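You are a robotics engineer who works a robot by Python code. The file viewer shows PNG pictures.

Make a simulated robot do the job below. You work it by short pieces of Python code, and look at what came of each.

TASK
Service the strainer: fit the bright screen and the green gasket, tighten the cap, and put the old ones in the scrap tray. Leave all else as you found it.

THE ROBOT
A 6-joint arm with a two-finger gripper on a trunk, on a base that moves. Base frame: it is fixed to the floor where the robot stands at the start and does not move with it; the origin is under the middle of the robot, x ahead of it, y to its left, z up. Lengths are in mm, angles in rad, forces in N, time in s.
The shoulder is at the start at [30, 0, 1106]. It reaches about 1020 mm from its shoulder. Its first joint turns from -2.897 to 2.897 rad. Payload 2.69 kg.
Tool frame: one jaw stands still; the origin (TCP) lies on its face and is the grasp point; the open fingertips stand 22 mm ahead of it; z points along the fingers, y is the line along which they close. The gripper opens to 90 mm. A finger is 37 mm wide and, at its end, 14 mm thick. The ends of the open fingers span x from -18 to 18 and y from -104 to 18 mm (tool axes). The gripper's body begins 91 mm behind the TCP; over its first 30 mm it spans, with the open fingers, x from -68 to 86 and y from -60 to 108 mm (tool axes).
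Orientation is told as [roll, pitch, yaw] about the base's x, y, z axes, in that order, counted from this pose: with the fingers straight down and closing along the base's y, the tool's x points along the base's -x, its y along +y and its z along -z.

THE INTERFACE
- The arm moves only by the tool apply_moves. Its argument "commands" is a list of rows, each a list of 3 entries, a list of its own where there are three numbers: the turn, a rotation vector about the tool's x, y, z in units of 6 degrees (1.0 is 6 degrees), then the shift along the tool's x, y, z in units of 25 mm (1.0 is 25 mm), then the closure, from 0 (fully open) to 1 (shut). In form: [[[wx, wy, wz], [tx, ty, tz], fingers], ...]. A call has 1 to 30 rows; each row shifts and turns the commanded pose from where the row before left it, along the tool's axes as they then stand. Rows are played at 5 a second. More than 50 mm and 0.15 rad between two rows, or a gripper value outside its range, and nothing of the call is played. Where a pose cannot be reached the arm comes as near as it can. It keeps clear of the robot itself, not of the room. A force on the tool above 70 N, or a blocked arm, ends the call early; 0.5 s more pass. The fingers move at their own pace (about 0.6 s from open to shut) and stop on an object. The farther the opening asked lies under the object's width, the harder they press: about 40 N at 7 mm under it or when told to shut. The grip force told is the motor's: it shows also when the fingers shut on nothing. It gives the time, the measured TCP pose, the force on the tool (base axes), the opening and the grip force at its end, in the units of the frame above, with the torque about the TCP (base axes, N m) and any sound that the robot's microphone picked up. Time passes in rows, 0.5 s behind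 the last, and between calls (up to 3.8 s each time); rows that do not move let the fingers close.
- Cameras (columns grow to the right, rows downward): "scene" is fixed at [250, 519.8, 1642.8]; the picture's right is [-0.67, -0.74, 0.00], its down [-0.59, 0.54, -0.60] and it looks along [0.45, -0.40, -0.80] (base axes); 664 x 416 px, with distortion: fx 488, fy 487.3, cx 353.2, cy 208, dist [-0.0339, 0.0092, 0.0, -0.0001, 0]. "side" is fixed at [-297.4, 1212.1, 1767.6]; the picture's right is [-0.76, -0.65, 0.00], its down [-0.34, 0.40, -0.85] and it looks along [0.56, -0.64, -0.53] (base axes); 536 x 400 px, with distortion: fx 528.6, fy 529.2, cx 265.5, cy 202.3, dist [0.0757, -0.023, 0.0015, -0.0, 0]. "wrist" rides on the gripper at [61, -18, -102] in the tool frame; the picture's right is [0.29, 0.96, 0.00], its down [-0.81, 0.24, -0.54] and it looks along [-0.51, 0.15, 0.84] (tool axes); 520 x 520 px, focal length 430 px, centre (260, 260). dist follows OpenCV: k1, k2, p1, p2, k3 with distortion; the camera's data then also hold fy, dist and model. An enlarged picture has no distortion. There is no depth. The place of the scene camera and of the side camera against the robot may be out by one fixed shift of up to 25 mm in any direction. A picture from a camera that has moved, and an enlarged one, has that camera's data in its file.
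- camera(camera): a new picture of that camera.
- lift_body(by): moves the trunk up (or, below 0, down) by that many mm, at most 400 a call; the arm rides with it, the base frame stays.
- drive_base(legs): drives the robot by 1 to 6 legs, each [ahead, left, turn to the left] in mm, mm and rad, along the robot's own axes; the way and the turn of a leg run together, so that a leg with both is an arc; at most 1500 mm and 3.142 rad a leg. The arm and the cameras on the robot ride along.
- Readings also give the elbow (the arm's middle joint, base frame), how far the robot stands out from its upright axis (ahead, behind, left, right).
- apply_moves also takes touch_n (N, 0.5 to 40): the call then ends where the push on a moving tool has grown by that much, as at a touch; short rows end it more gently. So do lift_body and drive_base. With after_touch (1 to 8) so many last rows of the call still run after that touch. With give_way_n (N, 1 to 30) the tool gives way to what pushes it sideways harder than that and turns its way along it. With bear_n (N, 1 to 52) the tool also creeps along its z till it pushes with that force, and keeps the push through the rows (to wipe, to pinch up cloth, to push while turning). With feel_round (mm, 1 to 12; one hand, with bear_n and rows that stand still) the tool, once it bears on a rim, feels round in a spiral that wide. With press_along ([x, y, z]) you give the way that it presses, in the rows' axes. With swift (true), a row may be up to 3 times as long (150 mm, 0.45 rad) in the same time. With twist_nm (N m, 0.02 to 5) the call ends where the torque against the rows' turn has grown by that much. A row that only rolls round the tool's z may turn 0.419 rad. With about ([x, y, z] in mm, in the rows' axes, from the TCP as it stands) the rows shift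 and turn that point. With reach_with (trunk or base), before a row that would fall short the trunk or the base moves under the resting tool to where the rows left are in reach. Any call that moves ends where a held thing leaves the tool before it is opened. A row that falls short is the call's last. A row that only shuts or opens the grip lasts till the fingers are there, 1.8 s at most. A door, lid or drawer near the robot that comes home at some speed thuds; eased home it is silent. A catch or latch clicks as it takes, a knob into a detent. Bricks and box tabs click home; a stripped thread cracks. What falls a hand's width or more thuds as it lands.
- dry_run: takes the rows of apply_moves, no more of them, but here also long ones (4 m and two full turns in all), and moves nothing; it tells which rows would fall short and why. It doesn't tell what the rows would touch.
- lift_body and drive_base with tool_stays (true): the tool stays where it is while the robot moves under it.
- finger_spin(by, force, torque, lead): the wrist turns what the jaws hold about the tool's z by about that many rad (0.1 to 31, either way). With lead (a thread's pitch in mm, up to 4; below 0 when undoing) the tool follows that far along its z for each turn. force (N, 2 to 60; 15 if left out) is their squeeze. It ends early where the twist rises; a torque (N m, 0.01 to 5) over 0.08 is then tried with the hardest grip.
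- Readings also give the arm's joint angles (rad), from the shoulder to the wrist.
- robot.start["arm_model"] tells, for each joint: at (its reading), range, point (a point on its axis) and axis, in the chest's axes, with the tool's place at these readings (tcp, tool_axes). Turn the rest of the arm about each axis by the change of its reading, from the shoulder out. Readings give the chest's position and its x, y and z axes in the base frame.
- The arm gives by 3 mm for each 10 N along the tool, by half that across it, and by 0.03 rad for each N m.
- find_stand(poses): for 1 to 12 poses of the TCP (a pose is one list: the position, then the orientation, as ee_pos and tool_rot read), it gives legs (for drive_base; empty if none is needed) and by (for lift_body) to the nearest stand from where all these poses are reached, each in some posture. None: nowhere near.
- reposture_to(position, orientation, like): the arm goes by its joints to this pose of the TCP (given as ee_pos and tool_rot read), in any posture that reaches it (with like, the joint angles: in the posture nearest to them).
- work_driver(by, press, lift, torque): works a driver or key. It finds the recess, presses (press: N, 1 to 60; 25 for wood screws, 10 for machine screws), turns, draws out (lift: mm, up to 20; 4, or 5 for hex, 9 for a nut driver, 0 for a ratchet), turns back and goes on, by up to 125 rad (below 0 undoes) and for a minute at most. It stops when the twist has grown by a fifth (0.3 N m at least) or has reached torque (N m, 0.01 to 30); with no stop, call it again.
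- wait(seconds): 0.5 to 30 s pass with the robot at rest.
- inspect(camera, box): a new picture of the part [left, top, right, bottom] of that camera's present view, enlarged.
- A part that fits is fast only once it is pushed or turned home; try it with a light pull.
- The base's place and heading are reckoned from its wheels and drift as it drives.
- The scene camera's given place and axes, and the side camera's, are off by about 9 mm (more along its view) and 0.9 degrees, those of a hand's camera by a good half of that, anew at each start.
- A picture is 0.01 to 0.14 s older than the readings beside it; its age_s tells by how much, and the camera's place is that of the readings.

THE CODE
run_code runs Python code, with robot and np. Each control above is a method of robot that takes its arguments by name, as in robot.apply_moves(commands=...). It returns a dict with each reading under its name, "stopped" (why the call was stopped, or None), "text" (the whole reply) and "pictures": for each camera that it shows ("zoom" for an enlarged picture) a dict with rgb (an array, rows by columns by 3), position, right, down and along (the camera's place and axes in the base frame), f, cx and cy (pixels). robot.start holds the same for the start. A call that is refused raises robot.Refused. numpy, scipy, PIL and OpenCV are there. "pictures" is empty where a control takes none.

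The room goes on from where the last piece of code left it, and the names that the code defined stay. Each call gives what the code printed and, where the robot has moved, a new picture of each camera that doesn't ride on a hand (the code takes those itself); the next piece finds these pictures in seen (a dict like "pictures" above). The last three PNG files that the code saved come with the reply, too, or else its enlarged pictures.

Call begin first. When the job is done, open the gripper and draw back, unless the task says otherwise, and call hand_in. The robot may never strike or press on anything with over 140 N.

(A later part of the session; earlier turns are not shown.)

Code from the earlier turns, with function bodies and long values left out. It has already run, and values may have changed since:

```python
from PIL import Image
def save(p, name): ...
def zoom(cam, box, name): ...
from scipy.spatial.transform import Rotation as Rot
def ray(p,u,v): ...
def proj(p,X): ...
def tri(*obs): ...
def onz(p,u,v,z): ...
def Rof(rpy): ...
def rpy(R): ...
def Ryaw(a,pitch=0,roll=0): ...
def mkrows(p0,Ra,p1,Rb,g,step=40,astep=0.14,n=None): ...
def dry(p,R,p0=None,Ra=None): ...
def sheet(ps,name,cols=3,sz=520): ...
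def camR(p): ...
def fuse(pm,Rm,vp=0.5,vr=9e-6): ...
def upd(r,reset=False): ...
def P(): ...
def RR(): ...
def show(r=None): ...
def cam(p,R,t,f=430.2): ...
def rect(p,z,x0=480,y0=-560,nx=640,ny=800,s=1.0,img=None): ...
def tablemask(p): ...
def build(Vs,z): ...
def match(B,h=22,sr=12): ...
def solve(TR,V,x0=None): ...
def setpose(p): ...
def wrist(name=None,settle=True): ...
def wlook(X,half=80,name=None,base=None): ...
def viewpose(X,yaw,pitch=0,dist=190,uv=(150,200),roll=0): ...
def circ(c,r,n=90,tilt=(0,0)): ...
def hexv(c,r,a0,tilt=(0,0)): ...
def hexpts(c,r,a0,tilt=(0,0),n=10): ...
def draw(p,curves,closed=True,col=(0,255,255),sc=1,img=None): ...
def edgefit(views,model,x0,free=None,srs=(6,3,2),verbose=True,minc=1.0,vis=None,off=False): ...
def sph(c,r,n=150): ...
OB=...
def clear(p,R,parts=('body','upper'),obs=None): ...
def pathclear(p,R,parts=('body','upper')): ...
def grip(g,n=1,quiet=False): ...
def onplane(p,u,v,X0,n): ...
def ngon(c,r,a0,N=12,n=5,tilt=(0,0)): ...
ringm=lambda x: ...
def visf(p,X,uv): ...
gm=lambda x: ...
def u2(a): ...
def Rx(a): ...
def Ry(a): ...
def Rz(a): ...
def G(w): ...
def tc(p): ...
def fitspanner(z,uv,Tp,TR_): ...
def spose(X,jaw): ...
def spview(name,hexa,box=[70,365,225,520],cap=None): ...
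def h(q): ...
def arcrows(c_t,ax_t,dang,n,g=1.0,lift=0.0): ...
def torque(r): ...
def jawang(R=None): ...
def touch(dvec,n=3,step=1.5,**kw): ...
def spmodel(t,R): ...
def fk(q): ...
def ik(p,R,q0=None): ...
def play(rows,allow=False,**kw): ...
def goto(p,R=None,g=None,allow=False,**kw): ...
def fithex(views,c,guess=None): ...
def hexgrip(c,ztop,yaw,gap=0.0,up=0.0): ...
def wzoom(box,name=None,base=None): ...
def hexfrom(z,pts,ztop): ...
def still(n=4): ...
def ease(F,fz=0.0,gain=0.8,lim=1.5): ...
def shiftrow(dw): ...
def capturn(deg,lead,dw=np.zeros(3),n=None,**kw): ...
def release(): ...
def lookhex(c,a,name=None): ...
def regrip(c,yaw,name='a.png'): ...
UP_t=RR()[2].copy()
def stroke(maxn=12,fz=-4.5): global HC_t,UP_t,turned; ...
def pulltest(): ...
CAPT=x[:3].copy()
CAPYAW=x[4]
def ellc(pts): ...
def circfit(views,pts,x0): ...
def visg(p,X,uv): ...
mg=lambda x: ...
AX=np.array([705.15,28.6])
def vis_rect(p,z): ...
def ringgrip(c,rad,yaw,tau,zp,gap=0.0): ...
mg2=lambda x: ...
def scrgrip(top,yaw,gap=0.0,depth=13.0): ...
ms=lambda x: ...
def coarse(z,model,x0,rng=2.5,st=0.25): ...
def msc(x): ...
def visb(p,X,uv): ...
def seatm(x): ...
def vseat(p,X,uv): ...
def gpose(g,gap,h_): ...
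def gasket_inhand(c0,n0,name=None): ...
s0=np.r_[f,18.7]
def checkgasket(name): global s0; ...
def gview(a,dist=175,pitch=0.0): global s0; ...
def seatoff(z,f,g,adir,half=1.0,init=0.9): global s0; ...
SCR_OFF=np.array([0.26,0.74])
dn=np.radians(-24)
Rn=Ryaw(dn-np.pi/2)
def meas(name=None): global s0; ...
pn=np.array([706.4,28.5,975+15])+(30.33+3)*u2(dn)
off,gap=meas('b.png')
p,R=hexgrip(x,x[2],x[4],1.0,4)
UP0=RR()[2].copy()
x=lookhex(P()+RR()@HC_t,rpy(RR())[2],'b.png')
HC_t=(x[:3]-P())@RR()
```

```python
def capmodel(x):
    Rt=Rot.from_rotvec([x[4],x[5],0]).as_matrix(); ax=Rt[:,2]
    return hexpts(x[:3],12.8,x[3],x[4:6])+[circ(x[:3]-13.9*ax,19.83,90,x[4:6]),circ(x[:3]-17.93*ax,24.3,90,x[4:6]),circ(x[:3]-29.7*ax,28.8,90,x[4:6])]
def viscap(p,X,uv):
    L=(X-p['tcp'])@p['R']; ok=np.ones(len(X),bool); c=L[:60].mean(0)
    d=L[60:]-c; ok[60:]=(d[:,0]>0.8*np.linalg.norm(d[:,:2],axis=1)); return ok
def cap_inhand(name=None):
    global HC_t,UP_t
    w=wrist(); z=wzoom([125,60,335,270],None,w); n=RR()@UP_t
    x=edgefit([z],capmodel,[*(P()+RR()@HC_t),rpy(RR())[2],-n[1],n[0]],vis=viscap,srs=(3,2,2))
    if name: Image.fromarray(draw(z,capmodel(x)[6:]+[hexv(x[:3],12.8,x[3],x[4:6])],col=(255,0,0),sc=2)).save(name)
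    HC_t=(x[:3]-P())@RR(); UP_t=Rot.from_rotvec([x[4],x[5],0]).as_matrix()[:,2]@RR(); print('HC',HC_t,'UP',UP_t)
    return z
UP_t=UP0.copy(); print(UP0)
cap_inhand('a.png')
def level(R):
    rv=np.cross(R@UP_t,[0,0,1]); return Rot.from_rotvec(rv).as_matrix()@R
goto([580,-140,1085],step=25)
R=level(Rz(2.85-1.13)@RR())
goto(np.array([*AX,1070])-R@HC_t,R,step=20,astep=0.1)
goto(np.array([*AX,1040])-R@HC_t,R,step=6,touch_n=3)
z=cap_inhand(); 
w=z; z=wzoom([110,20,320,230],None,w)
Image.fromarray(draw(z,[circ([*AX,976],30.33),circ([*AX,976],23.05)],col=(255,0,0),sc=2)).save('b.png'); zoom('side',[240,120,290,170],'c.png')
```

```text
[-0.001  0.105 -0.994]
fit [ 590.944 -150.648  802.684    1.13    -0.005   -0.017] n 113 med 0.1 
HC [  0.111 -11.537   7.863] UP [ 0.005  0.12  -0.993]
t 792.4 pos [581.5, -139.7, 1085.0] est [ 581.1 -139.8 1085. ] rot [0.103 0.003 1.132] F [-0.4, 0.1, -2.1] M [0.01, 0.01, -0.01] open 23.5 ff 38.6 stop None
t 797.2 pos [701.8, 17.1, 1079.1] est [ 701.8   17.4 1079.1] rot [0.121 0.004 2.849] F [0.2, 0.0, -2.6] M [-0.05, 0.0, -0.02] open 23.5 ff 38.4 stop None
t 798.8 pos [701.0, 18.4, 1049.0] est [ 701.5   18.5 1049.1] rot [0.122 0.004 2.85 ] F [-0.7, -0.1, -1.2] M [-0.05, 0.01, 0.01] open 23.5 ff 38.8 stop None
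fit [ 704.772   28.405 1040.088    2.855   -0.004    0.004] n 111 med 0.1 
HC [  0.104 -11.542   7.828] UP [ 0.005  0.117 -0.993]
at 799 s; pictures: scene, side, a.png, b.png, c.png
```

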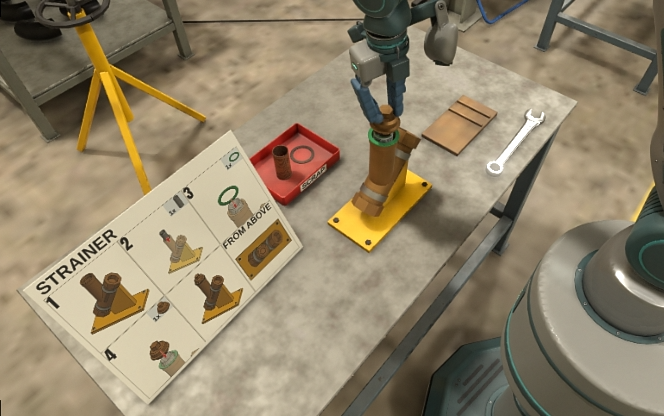

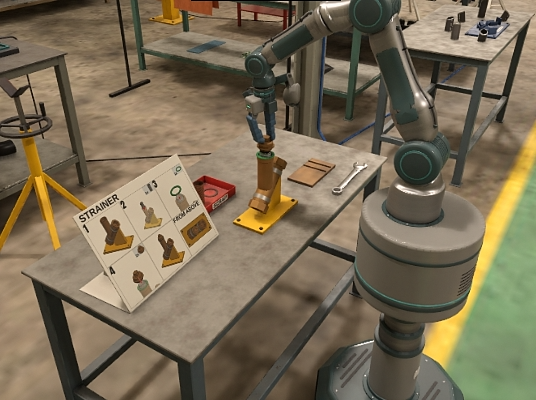

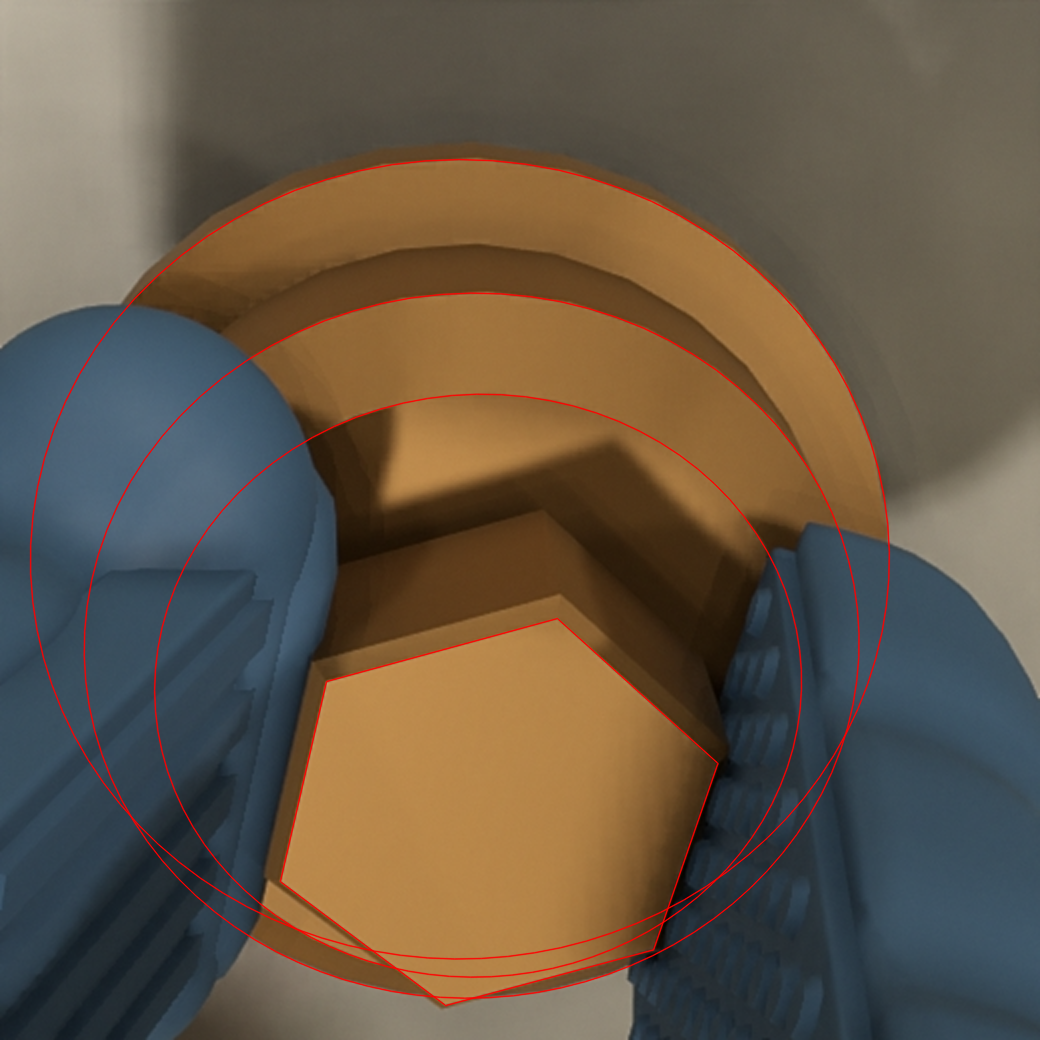

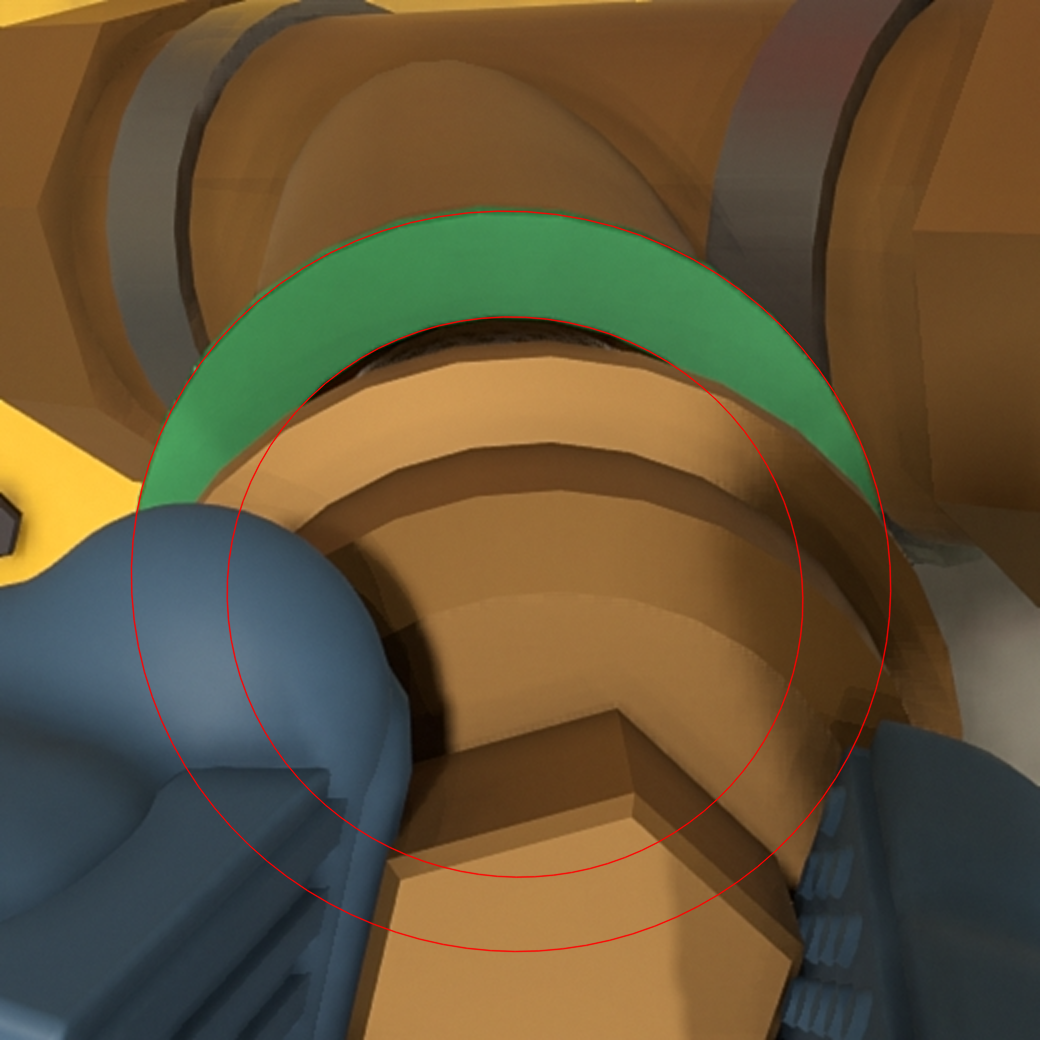

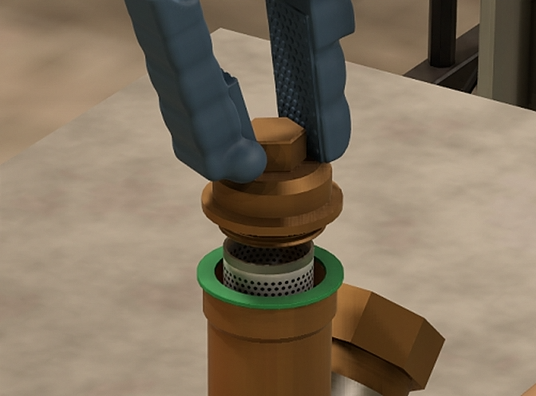

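```python
def gasket_rel(name=None):
    w=wrist(); z=wzoom([110,20,320,230],None,w); c=P()+RR()@HC_t; xd=RR()[:,0].copy(); a0=np.arctan2(xd[1],xd[0])
    a=a0+np.linspace(-1.05,1.05,70)
    m_=lambda x:[np.c_[x[0]+30.33*np.cos(a),x[1]+30.33*np.sin(a),np.full(len(a),x[2])]]
    def vv(p,X,uv):
        im=np.asarray(p['rgb']).astype(int); q=proj(p,X-2.0*np.c_[np.cos(a),np.sin(a),0*a]).round().astype(int).clip(0,519); c_=im[q[:,1],q[:,0]]
        return c_[:,1]>c_[:,0]+15
    g=edgefit([z],m_,[*AX,976],free=[0,1],vis=vv,srs=(6,3,2),verbose=False)
    if name: Image.fromarray(draw(z,m_(g),closed=False,col=(255,0,0))).save(name)
    b=c-41.7*(RR()@UP_t); print('cap foot',b.round(2),'gasket',g.round(2),'diff',(b-g)[:2].round(2)); return b,g
R=level(RR())
goto(np.array([705.25,28.8,1031.5])-R@HC_t,R,step=1.5,touch_n=2)
b,g=gasket_rel('a.png')
d=np.r_[(g-b)[:2]+[0.2,0.3],0]
if np.linalg.norm(d)>0.25: goto(P()+d); b,g=gasket_rel('a.png')
r=touch([0,0,-8],n=2,step=0.6); print((P()+RR()@HC_t),still())
b,g=gasket_rel('b.png'); zoom('side',[243,125,288,170],'c.png')
```

```text
t 800.9 pos [701.2, 20.1, 1040.7] est [ 701.9   19.  1040.6] rot [0.118 0.005 2.856] F [0.0, 0.2, -2.3] M [-0.05, -0.01, -0.01] open 23.5 ff 38.2 stop None
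cap foot [704.85  29.31 989.99] gasket [705.25  28.22 976.  ] diff [-0.4   1.09]
t 801.7 pos [701.3, 20.0, 1040.9] est [ 702.3   18.4 1040.8] rot [0.117 0.004 2.857] F [-0.2, -0.2, -2.3] M [-0.03, -0.04, 0.01] open 23.5 ff 38.4 stop None
cap foot [705.37  28.58 990.06] gasket [705.03  28.27 976.  ] diff [0.34 0.31]
t 805.4 pos [702.1, 18.3, 1032.3] est [ 702.3   18.4 1032.8] rot [0.117 0.004 2.857] F [0.2, 0.0, -2.2] M [0.0, 0.01, 0.0] open 23.5 ff 38.4 stop None
[ 705.355   28.531 1023.682] [ 0.05 -0.07 -2.05]
cap foot [705.48  28.73 981.96] gasket [705.12  28.   976.  ] diff [0.36 0.73]
at 807 s; pictures: scene, side, a.png, b.png, c.png
```

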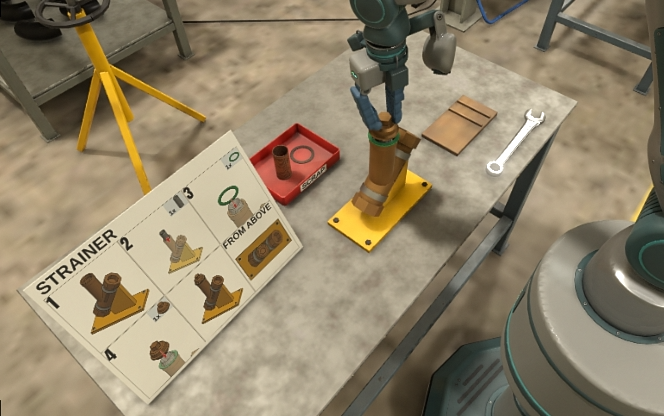

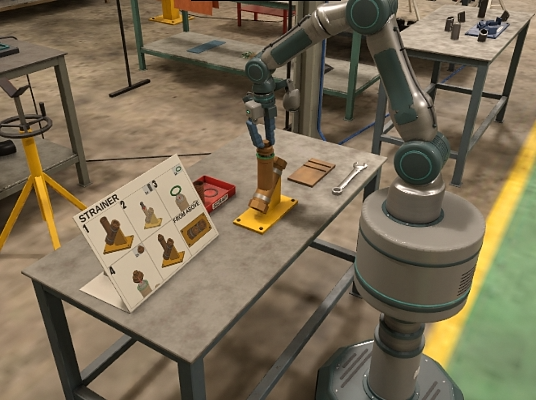

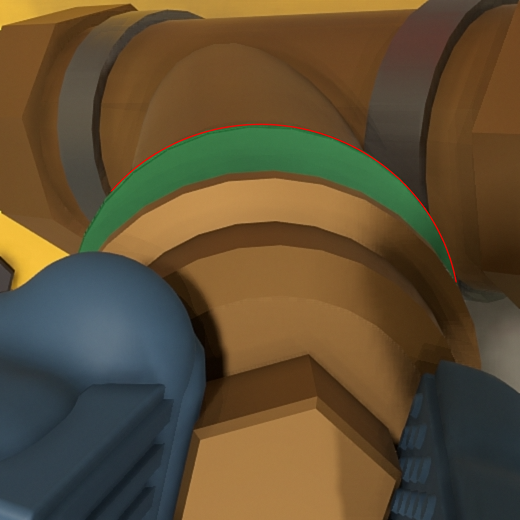

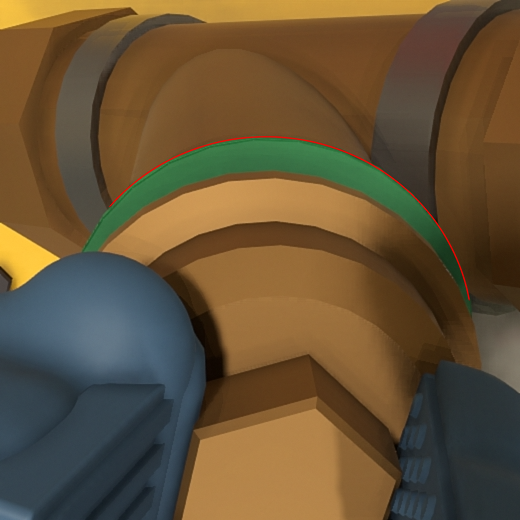

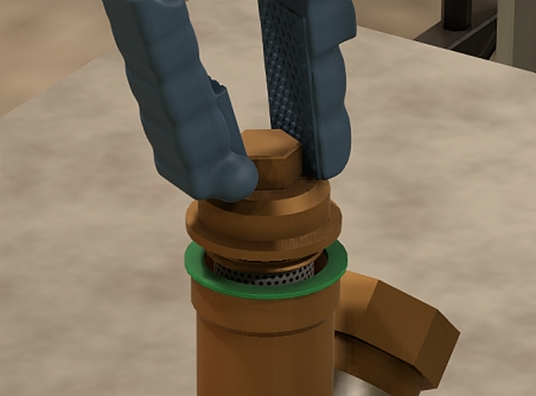

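```python
goto(P()+[-0.5,-0.45,-3],step=0.6,touch_n=2)
b,g=gasket_rel()
r=touch([0,0,-7],n=2.5,step=0.4); print((P()+RR()@HC_t),still())
b,g=gasket_rel('b.png'); zoom('side',[243,125,288,170],'c.png'); zoom('scene',[358,105,410,155],'a.png')
```

```text
t 808.2 pos [701.6, 18.1, 1028.8] est [ 701.9   18.2 1029.7] rot [0.117 0.004 2.857] F [-0.1, 0.4, -2.4] M [-0.03, 0.01, -0.01] open 23.5 ff 38.5 stop None
cap foot [704.88  28.51 978.91] gasket [705.43  28.28 976.  ] diff [-0.56  0.23]
t 811.0 pos [703.1, 18.6, 1026.0] est [ 703.1   18.6 1026. ] rot [0.12  0.005 2.858] F [0.7, -1.1, -2.8] M [-0.08, 0.03, -0.01] open 23.5 ff 38.5 stop stopped in row 9: the force on the tool changed by as much as was asked; the commanded pose now lies on the row's line, as far along as the tool got
[ 706.181   28.659 1016.831] [ 1.74 -0.35 -3.51]
cap foot [705.76  28.64 975.39] gasket [705.7   28.73 976.  ] diff [ 0.06 -0.09]
at 812 s; pictures: scene, side, b.png, c.png, a.png
```

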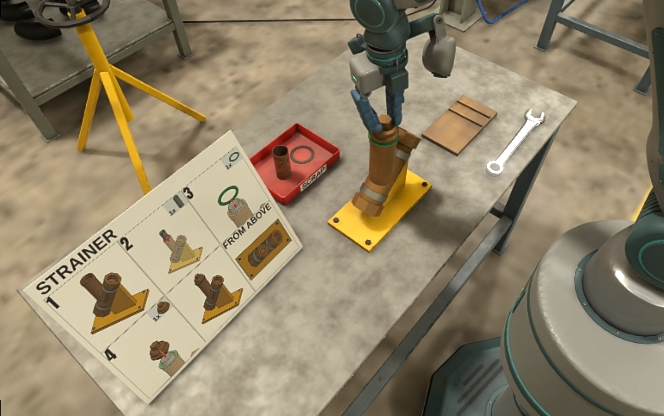

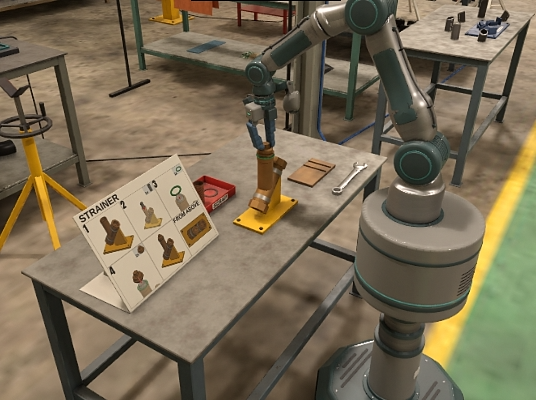

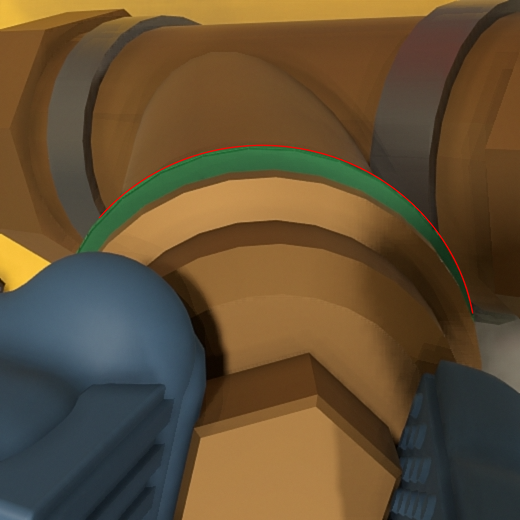

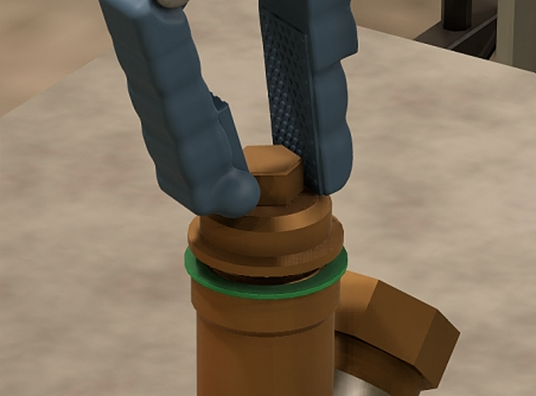

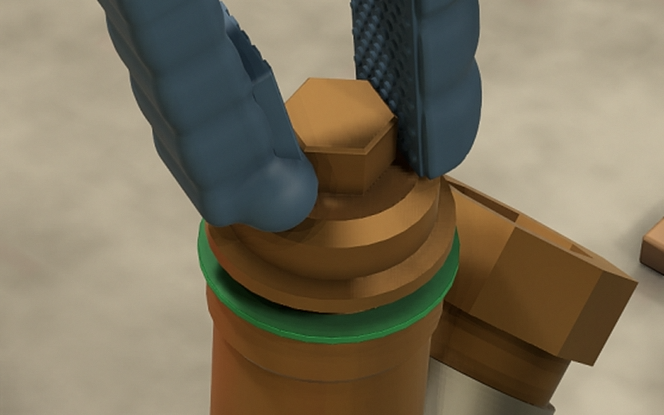

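```python
din=0
def stroke_in(total,step=25,fz=2.0,mlim=0.35):
    global din
    F=still()
    for i in range(2):
        play(shiftrow(ease(F,fz=fz,gain=0.8))); F=still()
    print('start',F,(P()+RR()@HC_t).round(2))
    done=0
    while done<total-1e-6:
        s_=min(step,total-done); dw=ease(F,fz=fz)
        r,F=capturn(-s_,2.0,dw,allow=True,twist_nm=0.6); done+=s_; din+=s_; c=P()+RR()@HC_t
        T=(np.array(r['moment'])+np.cross((np.array(r['ee_pos'])-c)/1000,F))[2]
        print(din,'F',F,'M',r['moment'],'T',round(T,2),'cap',c.round(2),'yaw',r['tool_rot'][2],'open',r['opening'],r['stopped'],[l for l in r['text'].split('\n') if 'heard' in l])
        if np.linalg.norm(F)>14 or r['stopped'] or abs(T)>mlim: return False
    return True
ok=stroke_in(150)
cap_inhand(); b,g=gasket_rel('b.png'); zoom('side',[243,125,288,170],'c.png')
```

```text
start [-0.55  0.66  3.06] [ 706.17   28.51 1015.37]
25 F [-0.6   0.12  3.52] M [0.01, -0.06, 0.03] T 0.02 cap [ 705.44   28.6  1015.85] yaw 2.421 open 23.5 None []
50 F [-1.37 -1.22  0.64] M [0.03, -0.01, 0.05] T 0.06 cap [ 705.36   29.09 1016.4 ] yaw 1.981 open 23.5 None []
75 F [-2.08  0.38  0.8 ] M [0.02, -0.07, 0.0] T -0.0 cap [ 705.41   28.73 1016.21] yaw 1.545 open 23.5 None []
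100 F [-1.38  1.32  0.71] M [0.02, -0.03, -0.04] T -0.05 cap [ 705.12   28.75 1016.01] yaw 1.11 open 23.5 None []
125 F [-1.66  1.41  0.81] M [0.01, -0.05, 0.02] T 0.02 cap [ 704.68   28.53 1015.82] yaw 0.67 open 23.5 None []
150 F [-0.22  1.01  3.95] M [-0.2, 0.11, 0.06] T 0.06 cap [ 704.37   28.6  1015.73] yaw 0.234 open 23.5 None []
fit [ 704.73    28.904 1015.348    0.238    0.003    0.003] n 107 med 0.14 
HC [  0.108 -11.532   8.251] UP [-0.005  0.109 -0.994]
cap foot [704.61  29.02 973.65] gasket [704.37  28.73 976.  ] diff [0.24 0.3 ]
at 828 s; pictures: scene, side, b.png, c.png
```

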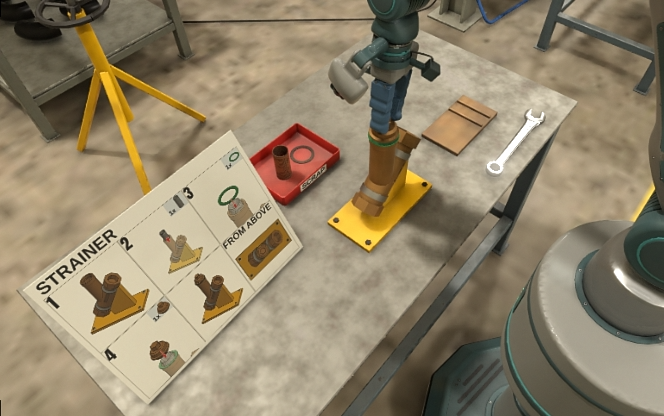

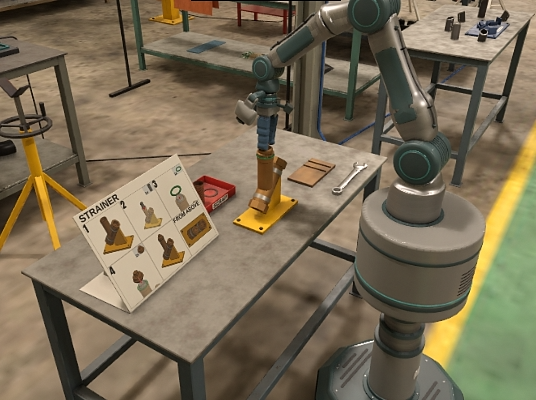

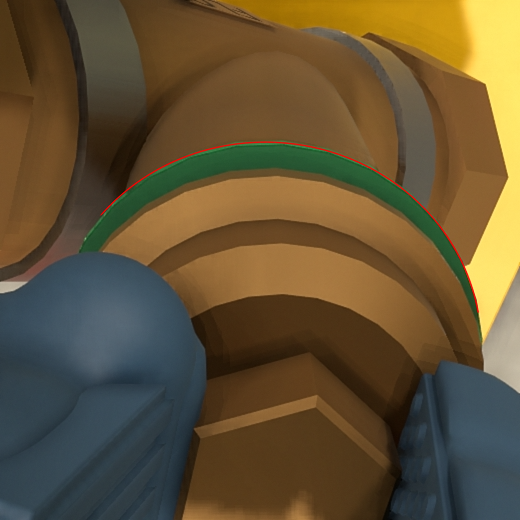

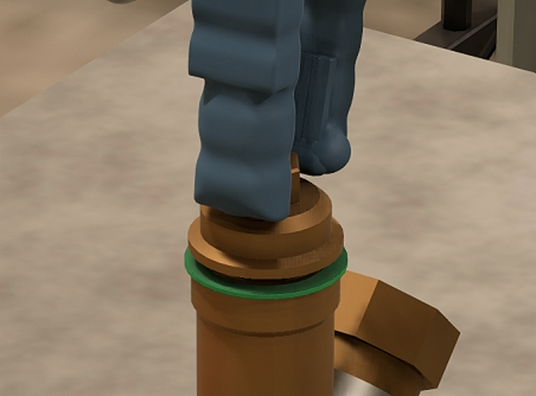

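```python
ok=stroke_in(150)
F=still(); play(shiftrow(ease(F,fz=-1,gain=1,lim=2)))
free=pulltest(); print('free',free)
play(shiftrow(np.array([0,0,-0.8]))); print(still())
zoom('side',[243,125,288,170],'c.png')
```

```text
start [-1.39  1.32  0.7 ] [ 705.05   28.96 1015.64]
175 F [ 0.13 -0.26  0.79] M [0.02, -0.05, 0.04] T 0.04 cap [ 705.07   29.2  1015.35] yaw -0.201 open 23.5 None []
200 F [ 0.06 -1.51  3.37] M [0.01, 0.0, 0.04] T 0.03 cap [ 705.26   29.09 1014.8 ] yaw -0.636 open 23.5 None []
225 F [ 0.99 -1.19  0.9 ] M [0.0, -0.04, 0.0] T -0.02 cap [ 705.12   29.05 1015.05] yaw -1.076 open 23.5 None []
250 F [-1.19 -1.93  0.78] M [-0.02, 0.0, 0.02] T -0.0 cap [ 705.27   28.56 1015.08] yaw -1.511 open 23.5 None []
275 F [-2.67 -1.78  0.71] M [-0.07, 0.03, 0.08] T 0.05 cap [ 705.17   28.27 1014.43] yaw -1.947 open 23.5 None []
300 F [-0.99 -1.39  2.76] M [0.0, -0.01, 0.08] T 0.06 cap [ 705.18   27.83 1014.59] yaw -2.382 open 23.5 None []
pull [-2.13  0.93 -2.43] [ 705.19   27.58 1016.37]
pull [-2.34  1.2  -5.12] [ 705.2    27.57 1016.96]
pull [-2.    1.08 -5.28] [ 705.21   27.57 1017.55]
pull [-2.53  1.25 -8.08] [ 705.22   27.56 1018.13]
free False
[-2.77  0.84 -6.26]
at 851 s; pictures: scene, side, c.png
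```

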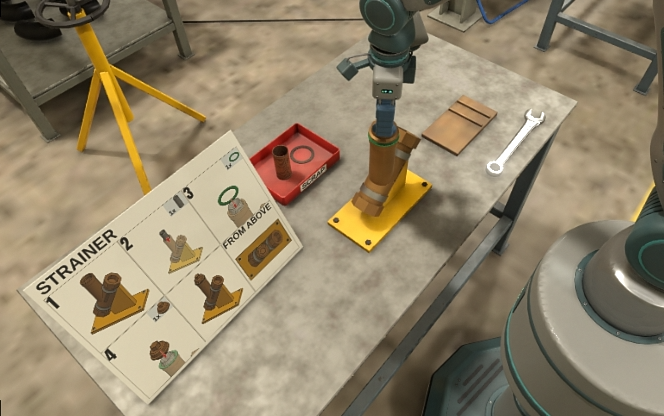

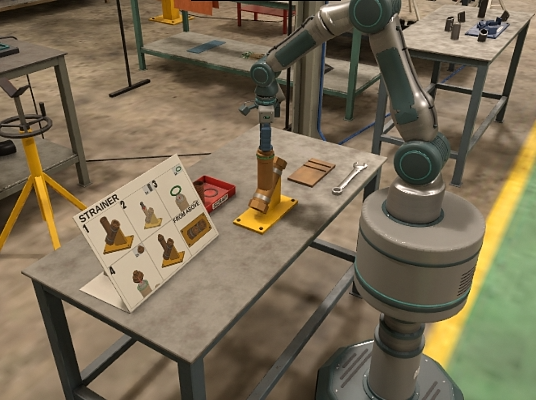

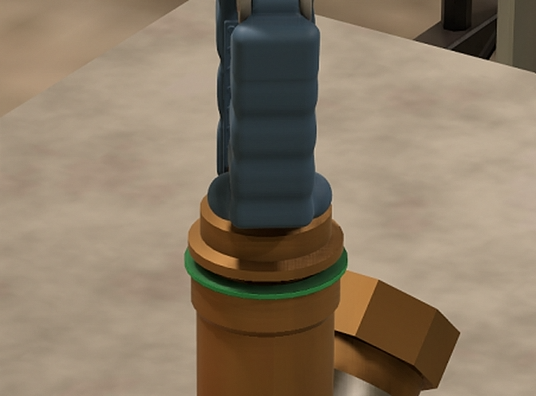

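```python
def again(ztop,yaw):
    global HC_t,UP_t
    c=release(); x=regrip(np.array([*AX,ztop]),yaw)
    x2=lookhex(P()+RR()@HC_t,rpy(RR())[2]); HC_t=(x2[:3]-P())@RR(); UP_t=RR()[2].copy(); print(HC_t)
    return x
x=again(1014.7,2.854)
ok=stroke_in(300,step=30,fz=1.0)
zoom('side',[243,125,288,170],'c.png')
```

```text
fit [ 704.732   28.867 1015.452   12.8      2.856] n 60 med 0.06 
t 869.2 pos [702.1, 17.3, 1023.7] est [ 702.1   17.3 1023.7] rot [ 0.103 -0.003  2.857] F [-0.2, -1.1, 1.4] M [0.0, -0.02, 0.01] open 32.5 ff 0.0 stop stopped in row 10: the force on the tool changed by as much as was asked; the commanded pose now lies on the row's line, as far along as the tool got
tip [ 701.4   15.1 1001.8]
t 871.5 pos [702.2, 18.8, 1023.5] est [ 702.2   17.7 1024. ] rot [ 0.103 -0.003  2.858] F [3.6, 1.0, 0.0] M [-0.02, -0.02, 0.0] open 23.2 ff 38.7 stop None
fit [ 705.279   28.02  1015.093   12.8      2.857] n 60 med 0.04 
[ -0.072 -11.579   7.806]
start [0.7  2.58 0.51] [ 705.9    28.59 1014.6 ]
330 F [-0.1   0.75  0.74] M [0.0, -0.06, 0.01] T 0.0 cap [ 705.78   29.12 1014.36] yaw 2.332 open 23.2 None []
360 F [-1.18  2.22  1.06] M [0.04, -0.08, 0.03] T 0.0 cap [ 705.38   28.9  1014.23] yaw 1.808 open 23.2 None []
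390 F [1.67 1.86 0.69] M [0.01, 0.0, 0.06] T 0.04 cap [ 705.39   29.13 1014.13] yaw 1.286 open 23.2 None []
420 F [-0.18  2.04  0.06] M [0.01, -0.03, 0.01] T -0.0 cap [ 705.66   28.69 1014.17] yaw 0.769 open 23.2 None []
450 F [2.61 1.92 0.48] M [0.02, 0.0, 0.07] T 0.04 cap [ 705.38   28.77 1013.83] yaw 0.241 open 23.2 None []
480 F [ 3.05 -1.46  0.01] M [0.01, -0.05, 0.08] T 0.04 cap [ 705.79   29.03 1014.13] yaw -0.284 open 23.2 None []
510 F [ 1.13 -1.42 -0.38] M [0.03, -0.01, 0.03] T 0.01 cap [ 706.04   28.75 1013.67] yaw -0.808 open 23.2 None []
540 F [ 0.38 -1.39  0.79] M [0.01, -0.01, -0.01] T -0.02 cap [ 705.53   28.38 1013.2 ] yaw -1.331 open 23.2 None []
570 F [ 0.38 -1.96  0.54] M [0.05, -0.03, 0.07] T 0.05 cap [ 705.09   28.86 1013.2 ] yaw -1.853 open 23.2 None []
600 F [-2.74  0.74 -0.14] M [-0.02, -0.03, 0.09] T 0.08 cap [ 704.99   28.8  1012.83] yaw -2.376 open 23.2 None []
at 896 s; pictures: scene, side, a.png, c.png
```

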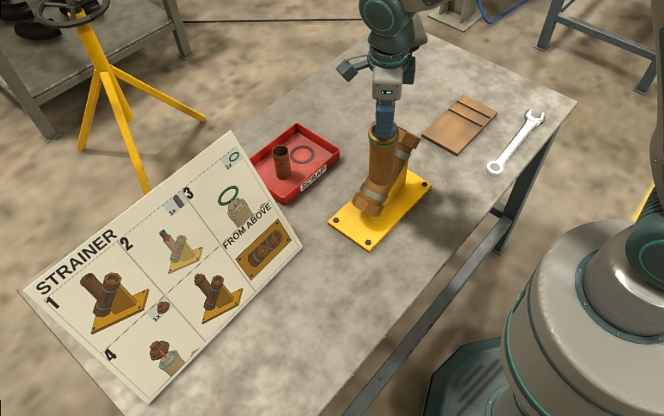

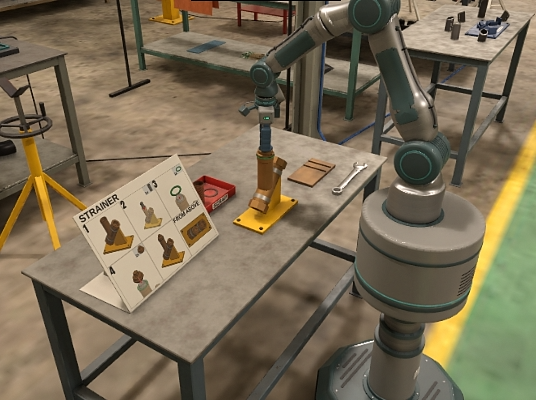

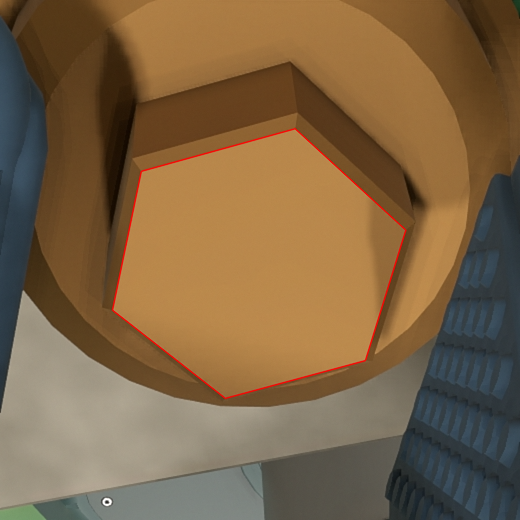

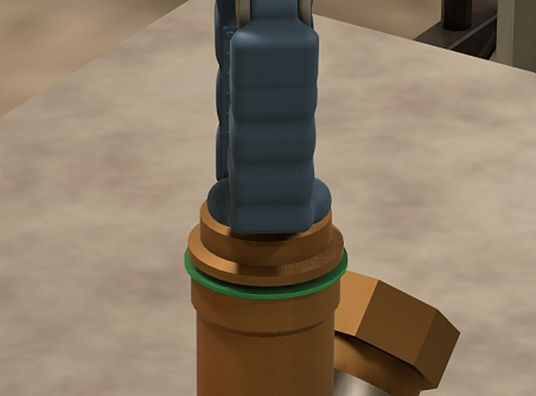

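```python
x=again(1013.1,2.858)
ok=stroke_in(300,step=30,fz=1.0)
zoom('side',[243,125,288,170],'c.png')
```

```text
fit [ 705.343   28.183 1012.991   12.8      2.857] n 60 med 0.04 
t 914.9 pos [702.8, 16.6, 1021.8] est [ 702.8   16.6 1021.8] rot [0.105 0.001 2.854] F [0.0, 0.3, 1.0] M [0.02, 0.02, 0.02] open 32.3 ff 0.0 stop stopped in row 9: the force on the tool changed by as much as was asked; the commanded pose now lies on the row's line, as far along as the tool got
tip [702.2  14.4 999.9]
t 917.1 pos [702.4, 18.3, 1022.4] est [ 702.4   17.4 1022.4] rot [0.105 0.004 2.854] F [3.7, 2.3, -0.2] M [-0.14, 0.07, 0.01] open 23.3 ff 38.5 stop None
fit [ 704.63    28.263 1013.411   12.8      2.856] n 60 med 0.05 
[ -0.934 -11.586   7.836]
start [-1.51  1.84  0.86] [ 705.36   28.88 1012.99]
630 F [ 0.33 -1.06  1.34] M [-0.01, -0.05, 0.02] T 0.03 cap [ 705.23   29.11 1013.03] yaw 2.334 open 23.3 None []
660 F [-1.13  0.85  0.23] M [0.05, -0.01, 0.02] T 0.01 cap [ 705.27   28.69 1013.11] yaw 1.809 open 23.3 None []
690 F [-0.77  1.41 -0.21] M [0.09, -0.04, 0.01] T -0.0 cap [ 705.29   28.92 1012.6 ] yaw 1.289 open 23.3 None []
720 F [-2.    2.02 -0.06] M [-0.26, -0.18, 0.03] T 0.03 cap [ 705.18   28.7  1011.86] yaw 0.764 open 23.3 None []
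750 F [-0.98  2.04 -0.24] M [0.03, -0.17, 0.01] T 0.01 cap [ 705.19   28.71 1012.  ] yaw 0.241 open 23.3 None []
780 F [1.77 1.17 0.06] M [-0.02, -0.19, 0.02] T 0.01 cap [ 705.33   28.68 1011.58] yaw -0.281 open 23.3 None []
810 F [1.45 2.43 1.01] M [0.1, 0.08, -0.02] T -0.01 cap [ 705.71   28.58 1011.35] yaw -0.809 open 23.3 None []
840 F [ 2.77  1.2  -0.02] M [0.14, -0.04, 0.06] T 0.06 cap [ 705.7    29.25 1011.41] yaw -1.331 open 23.3 None []
870 F [ 1.63 -1.45  0.65] M [0.13, -0.03, 0.07] T 0.06 cap [ 705.94   29.39 1010.87] yaw -1.852 open 23.3 None []
900 F [ 2.49 -0.46  0.27] M [-0.05, 0.14, -0.08] T -0.06 cap [ 705.97   28.92 1010.98] yaw -2.372 open 23.3 None []
at 942 s; pictures: scene, side, a.png, c.png
```

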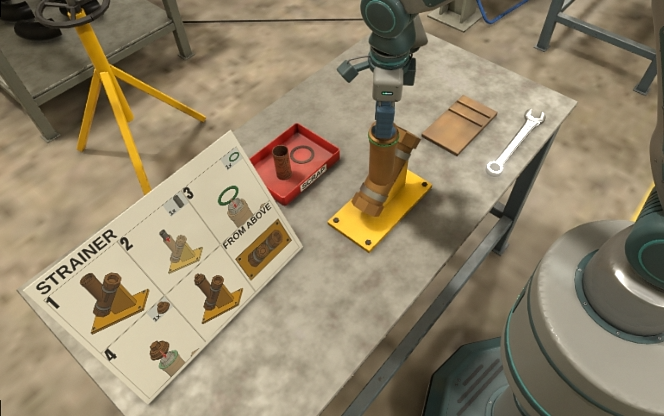

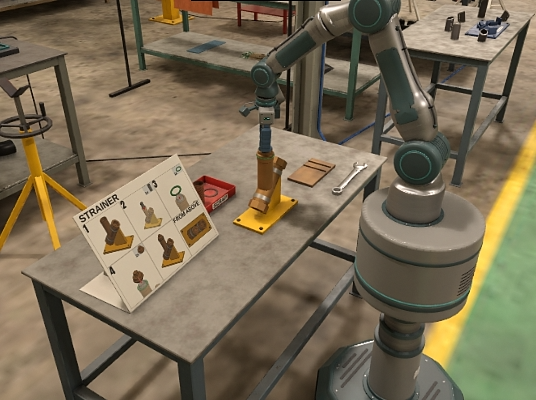

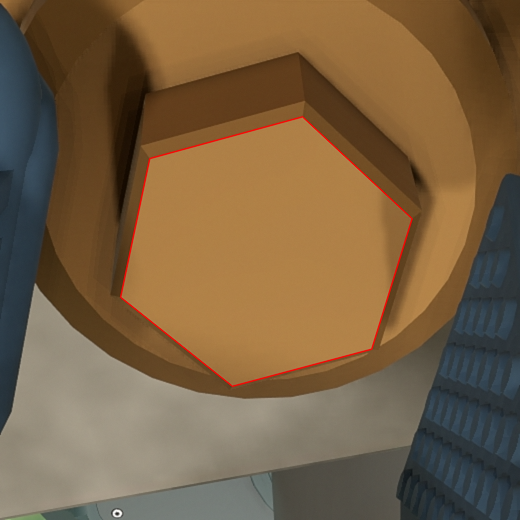

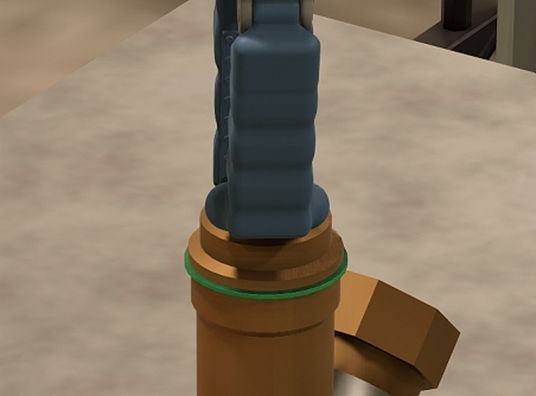

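```python
x=again(1011.3,2.862)
ok=stroke_in(90,step=30,fz=0.5)
if ok: ok=stroke_in(130,step=10,fz=0.5,mlim=0.4)
zoom('side',[243,125,288,170],'c.png')
```

```text
fit [ 705.564   28.442 1011.404   12.8      2.86 ] n 60 med 0.06 
t 961.3 pos [702.7, 17.0, 1018.7] est [ 702.7   17.  1018.7] rot [ 0.105 -0.005  2.856] F [1.1, -0.8, 0.7] M [-0.01, -0.01, 0.03] open 32.4 ff 0.1 stop stopped in row 10: the force on the tool changed by as much as was asked; the commanded pose now lies on the row's line, as far along as the tool got
tip [701.9  14.8 996.8]
t 963.6 pos [702.6, 18.8, 1021.3] est [ 702.2   17.7 1020.5] rot [ 0.105 -0.004  2.86 ] F [1.0, 3.8, 0.6] M [-0.01, 0.08, 0.01] open 23.2 ff 39.0 stop None
fit [ 704.544   27.988 1010.82    12.8      2.861] n 60 med 0.06 
[ -0.504 -11.582   8.68 ]
start [2.39 1.1  0.56] [ 704.67   28.82 1010.78]
930 F [1.36 0.29 0.96] M [-0.02, -0.1, -0.01] T -0.0 cap [ 705.29   28.61 1010.94] yaw 2.337 open 23.2 None []
960 F [1.92 0.77 0.4 ] M [0.1, 0.04, 0.03] T 0.03 cap [ 705.5    28.72 1010.58] yaw 1.813 open 23.2 None []
990 F [-0.85  0.71 -0.23] M [-0.16, -0.06, -0.06] T -0.06 cap [ 706.     28.85 1010.18] yaw 1.296 open 23.2 None []
start [ 0.45 -0.78  0.07] [ 705.59   29.12 1009.26]
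1000 F [2.08 1.07 0.19] M [-0.17, 0.03, 0.01] T -0.01 cap [ 705.73   29.   1009.31] yaw 1.116 open 23.2 None []
1010 F [-0.53  2.81 -0.19] M [0.01, -0.03, 0.09] T 0.07 cap [ 705.76   28.9  1009.57] yaw 0.945 open 23.2 None []
1020 F [-2.47  1.08  0.52] M [0.02, -0.05, 0.1] T 0.11 cap [ 705.4    28.88 1009.83] yaw 0.769 open 23.2 None []
1030 F [-0.91  1.03  0.19] M [-0.09, 0.1, 0.06] T 0.06 cap [ 705.08   28.79 1009.76] yaw 0.599 open 23.2 None []
1040 F [-1.35  0.05  0.47] M [0.0, -0.05, 0.22] T 0.23 cap [ 705.18   28.84 1009.87] yaw 0.422 open 23.2 None []
1050 F [ 0.5 -0.3 -0.3] M [-0.02, 0.0, 0.35] T 0.35 cap [ 705.32   28.72 1009.84] yaw 0.255 open 23.2 None []
1060 F [-0.03  1.64  1.01] M [-0.19, 0.11, 0.46] T 0.46 cap [ 705.43   28.52 1009.73] yaw 0.086 open 23.2 None []
at 988 s; pictures: scene, side, a.png, c.png
```

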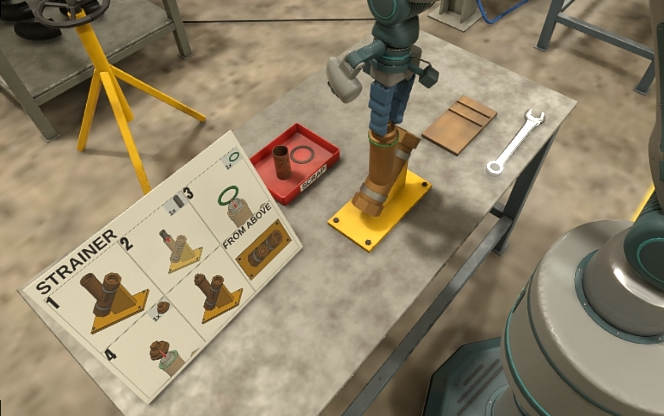

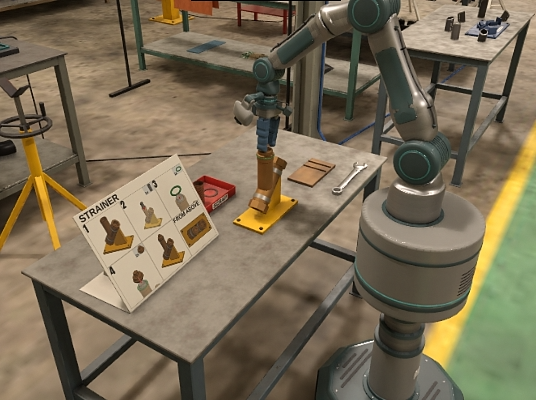

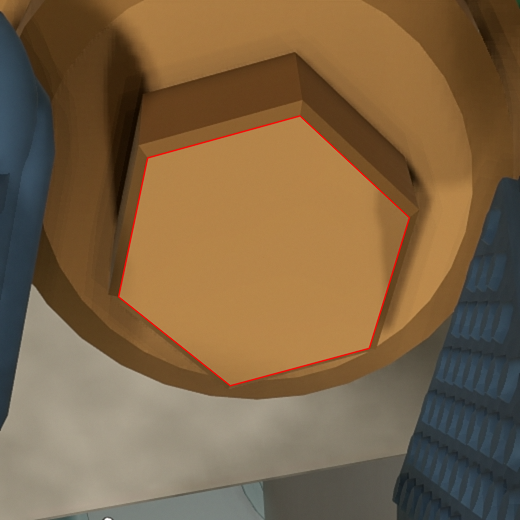

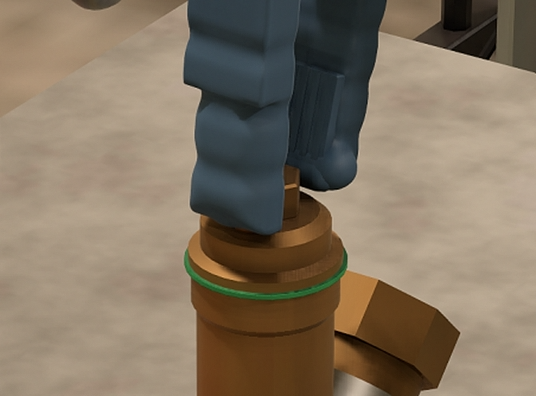

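```python
def meanM(n=4):
    Ms=[];Fs=[]
    for i in range(n):
        r=upd(robot.wait(seconds=0.5)); Ms.append(r['moment']);Fs.append(r['ft_force'])
    return np.mean(Ms,0),np.mean(Fs,0)
F=still()
for i in range(14):
    r,F=capturn(-3,2.0,ease(F,fz=0,gain=0.4),allow=True); din+=3
    M,F=meanM(2); T=(M+np.cross((P()-(P()+RR()@HC_t))/1000,F))[2]
    print(din,'T',round(T,2),'F',F,'yaw',round(np.degrees(r['tool_rot'][2]),1),'open',r['opening'],'ff',r['finger_force'],r['stopped'],[l for l in r['text'].split('\n') if 'heard' in l])
    if T>0.85 or r['opening']>24.3 or r['stopped']: break
x=lookhex(P()+RR()@HC_t,rpy(RR())[2],'a.png'); print(np.degrees(x[4]),np.degrees(rpy(RR())[2]))
```

```text
1063 T 0.51 F [0.15 1.9  0.95] yaw 2.1 open 23.2 ff 39.9 None []
1066 T 0.56 F [-2.    1.45  0.95] yaw -0.6 open 23.5 ff 40.2 None []
1069 T 0.54 F [1.5  3.3  0.45] yaw -3.7 open 23.9 ff 39.4 None []
1072 T 0.51 F [1.75 0.75 0.2 ] yaw -6.6 open 24.4 ff 39.6 None []
fit [ 705.544   28.64  1009.818   12.8      0.009] n 60 med 0.12 
0.5399379711517232 -6.907755530776742
at 999 s; pictures: scene, side, a.png
```

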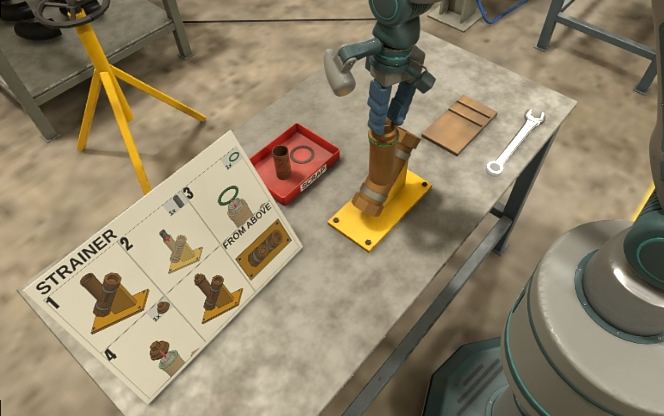

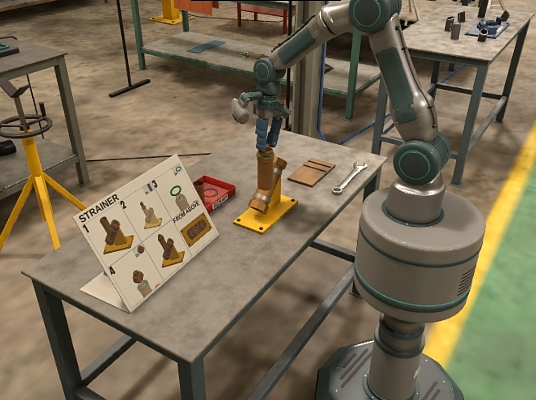

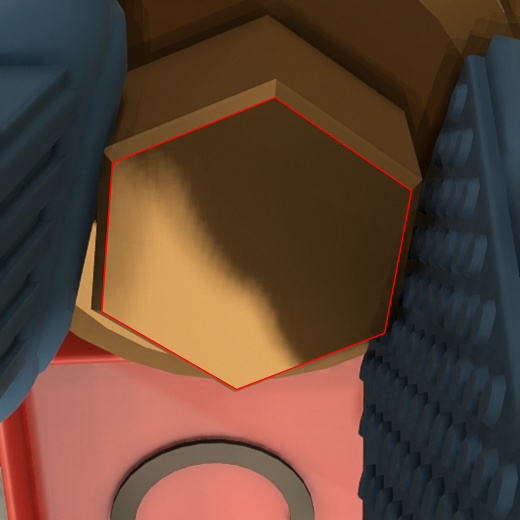

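```python
r,F=capturn(6.5,0.0); print(r['moment'],r['opening'])
c=release()
x=lookhex(np.array([*AX,1010.0]),0.009,'b.png'); HEXA=x[4]; print(np.degrees(HEXA))
OB['leg']=np.vstack([circ([*AX,z_],31,24) for z_ in range(850,1011,10)])
goto(P()+[0,0,40],step=20)
goto([620,-300,1060],Ryaw(0.0),g=G(60),step=30)
goto([590,-330,950],Ryaw(0.1),g=0,step=30)
w=wrist('a.png'); SW=w
```

```text
[0.01, -0.04, 0.11] 23.0
fit [ 705.707   28.609 1011.163   12.8      0.006] n 58 med 0.05 
0.3313553669557422
t 1007.2 pos [705.2, 42.2, 1080.4] est [ 705.    41.6 1081. ] rot [ 0.113 -0.005 -0.025] F [-0.1, -1.2, 0.1] M [-0.02, 0.03, 0.03] open 32.4 ff 0.0 stop None
t 1010.0 pos [619.3, -301.4, 1060.5] est [ 619.4 -301.1 1060.4] rot [-0.002 -0.002 -0.001] F [0.5, 0.7, -0.3] M [-0.01, -0.02, 0.06] open 60.7 ff 0.1 stop None
t 1011.9 pos [590.0, -328.2, 950.3] est [ 590.  -329.   950.2] rot [ 0.002 -0.     0.1  ] F [0.5, 0.7, -0.3] M [-0.04, -0.02, -0.01] open 90.1 ff 0.1 stop None
at 1012 s; pictures: scene, side, b.png, a.png
```

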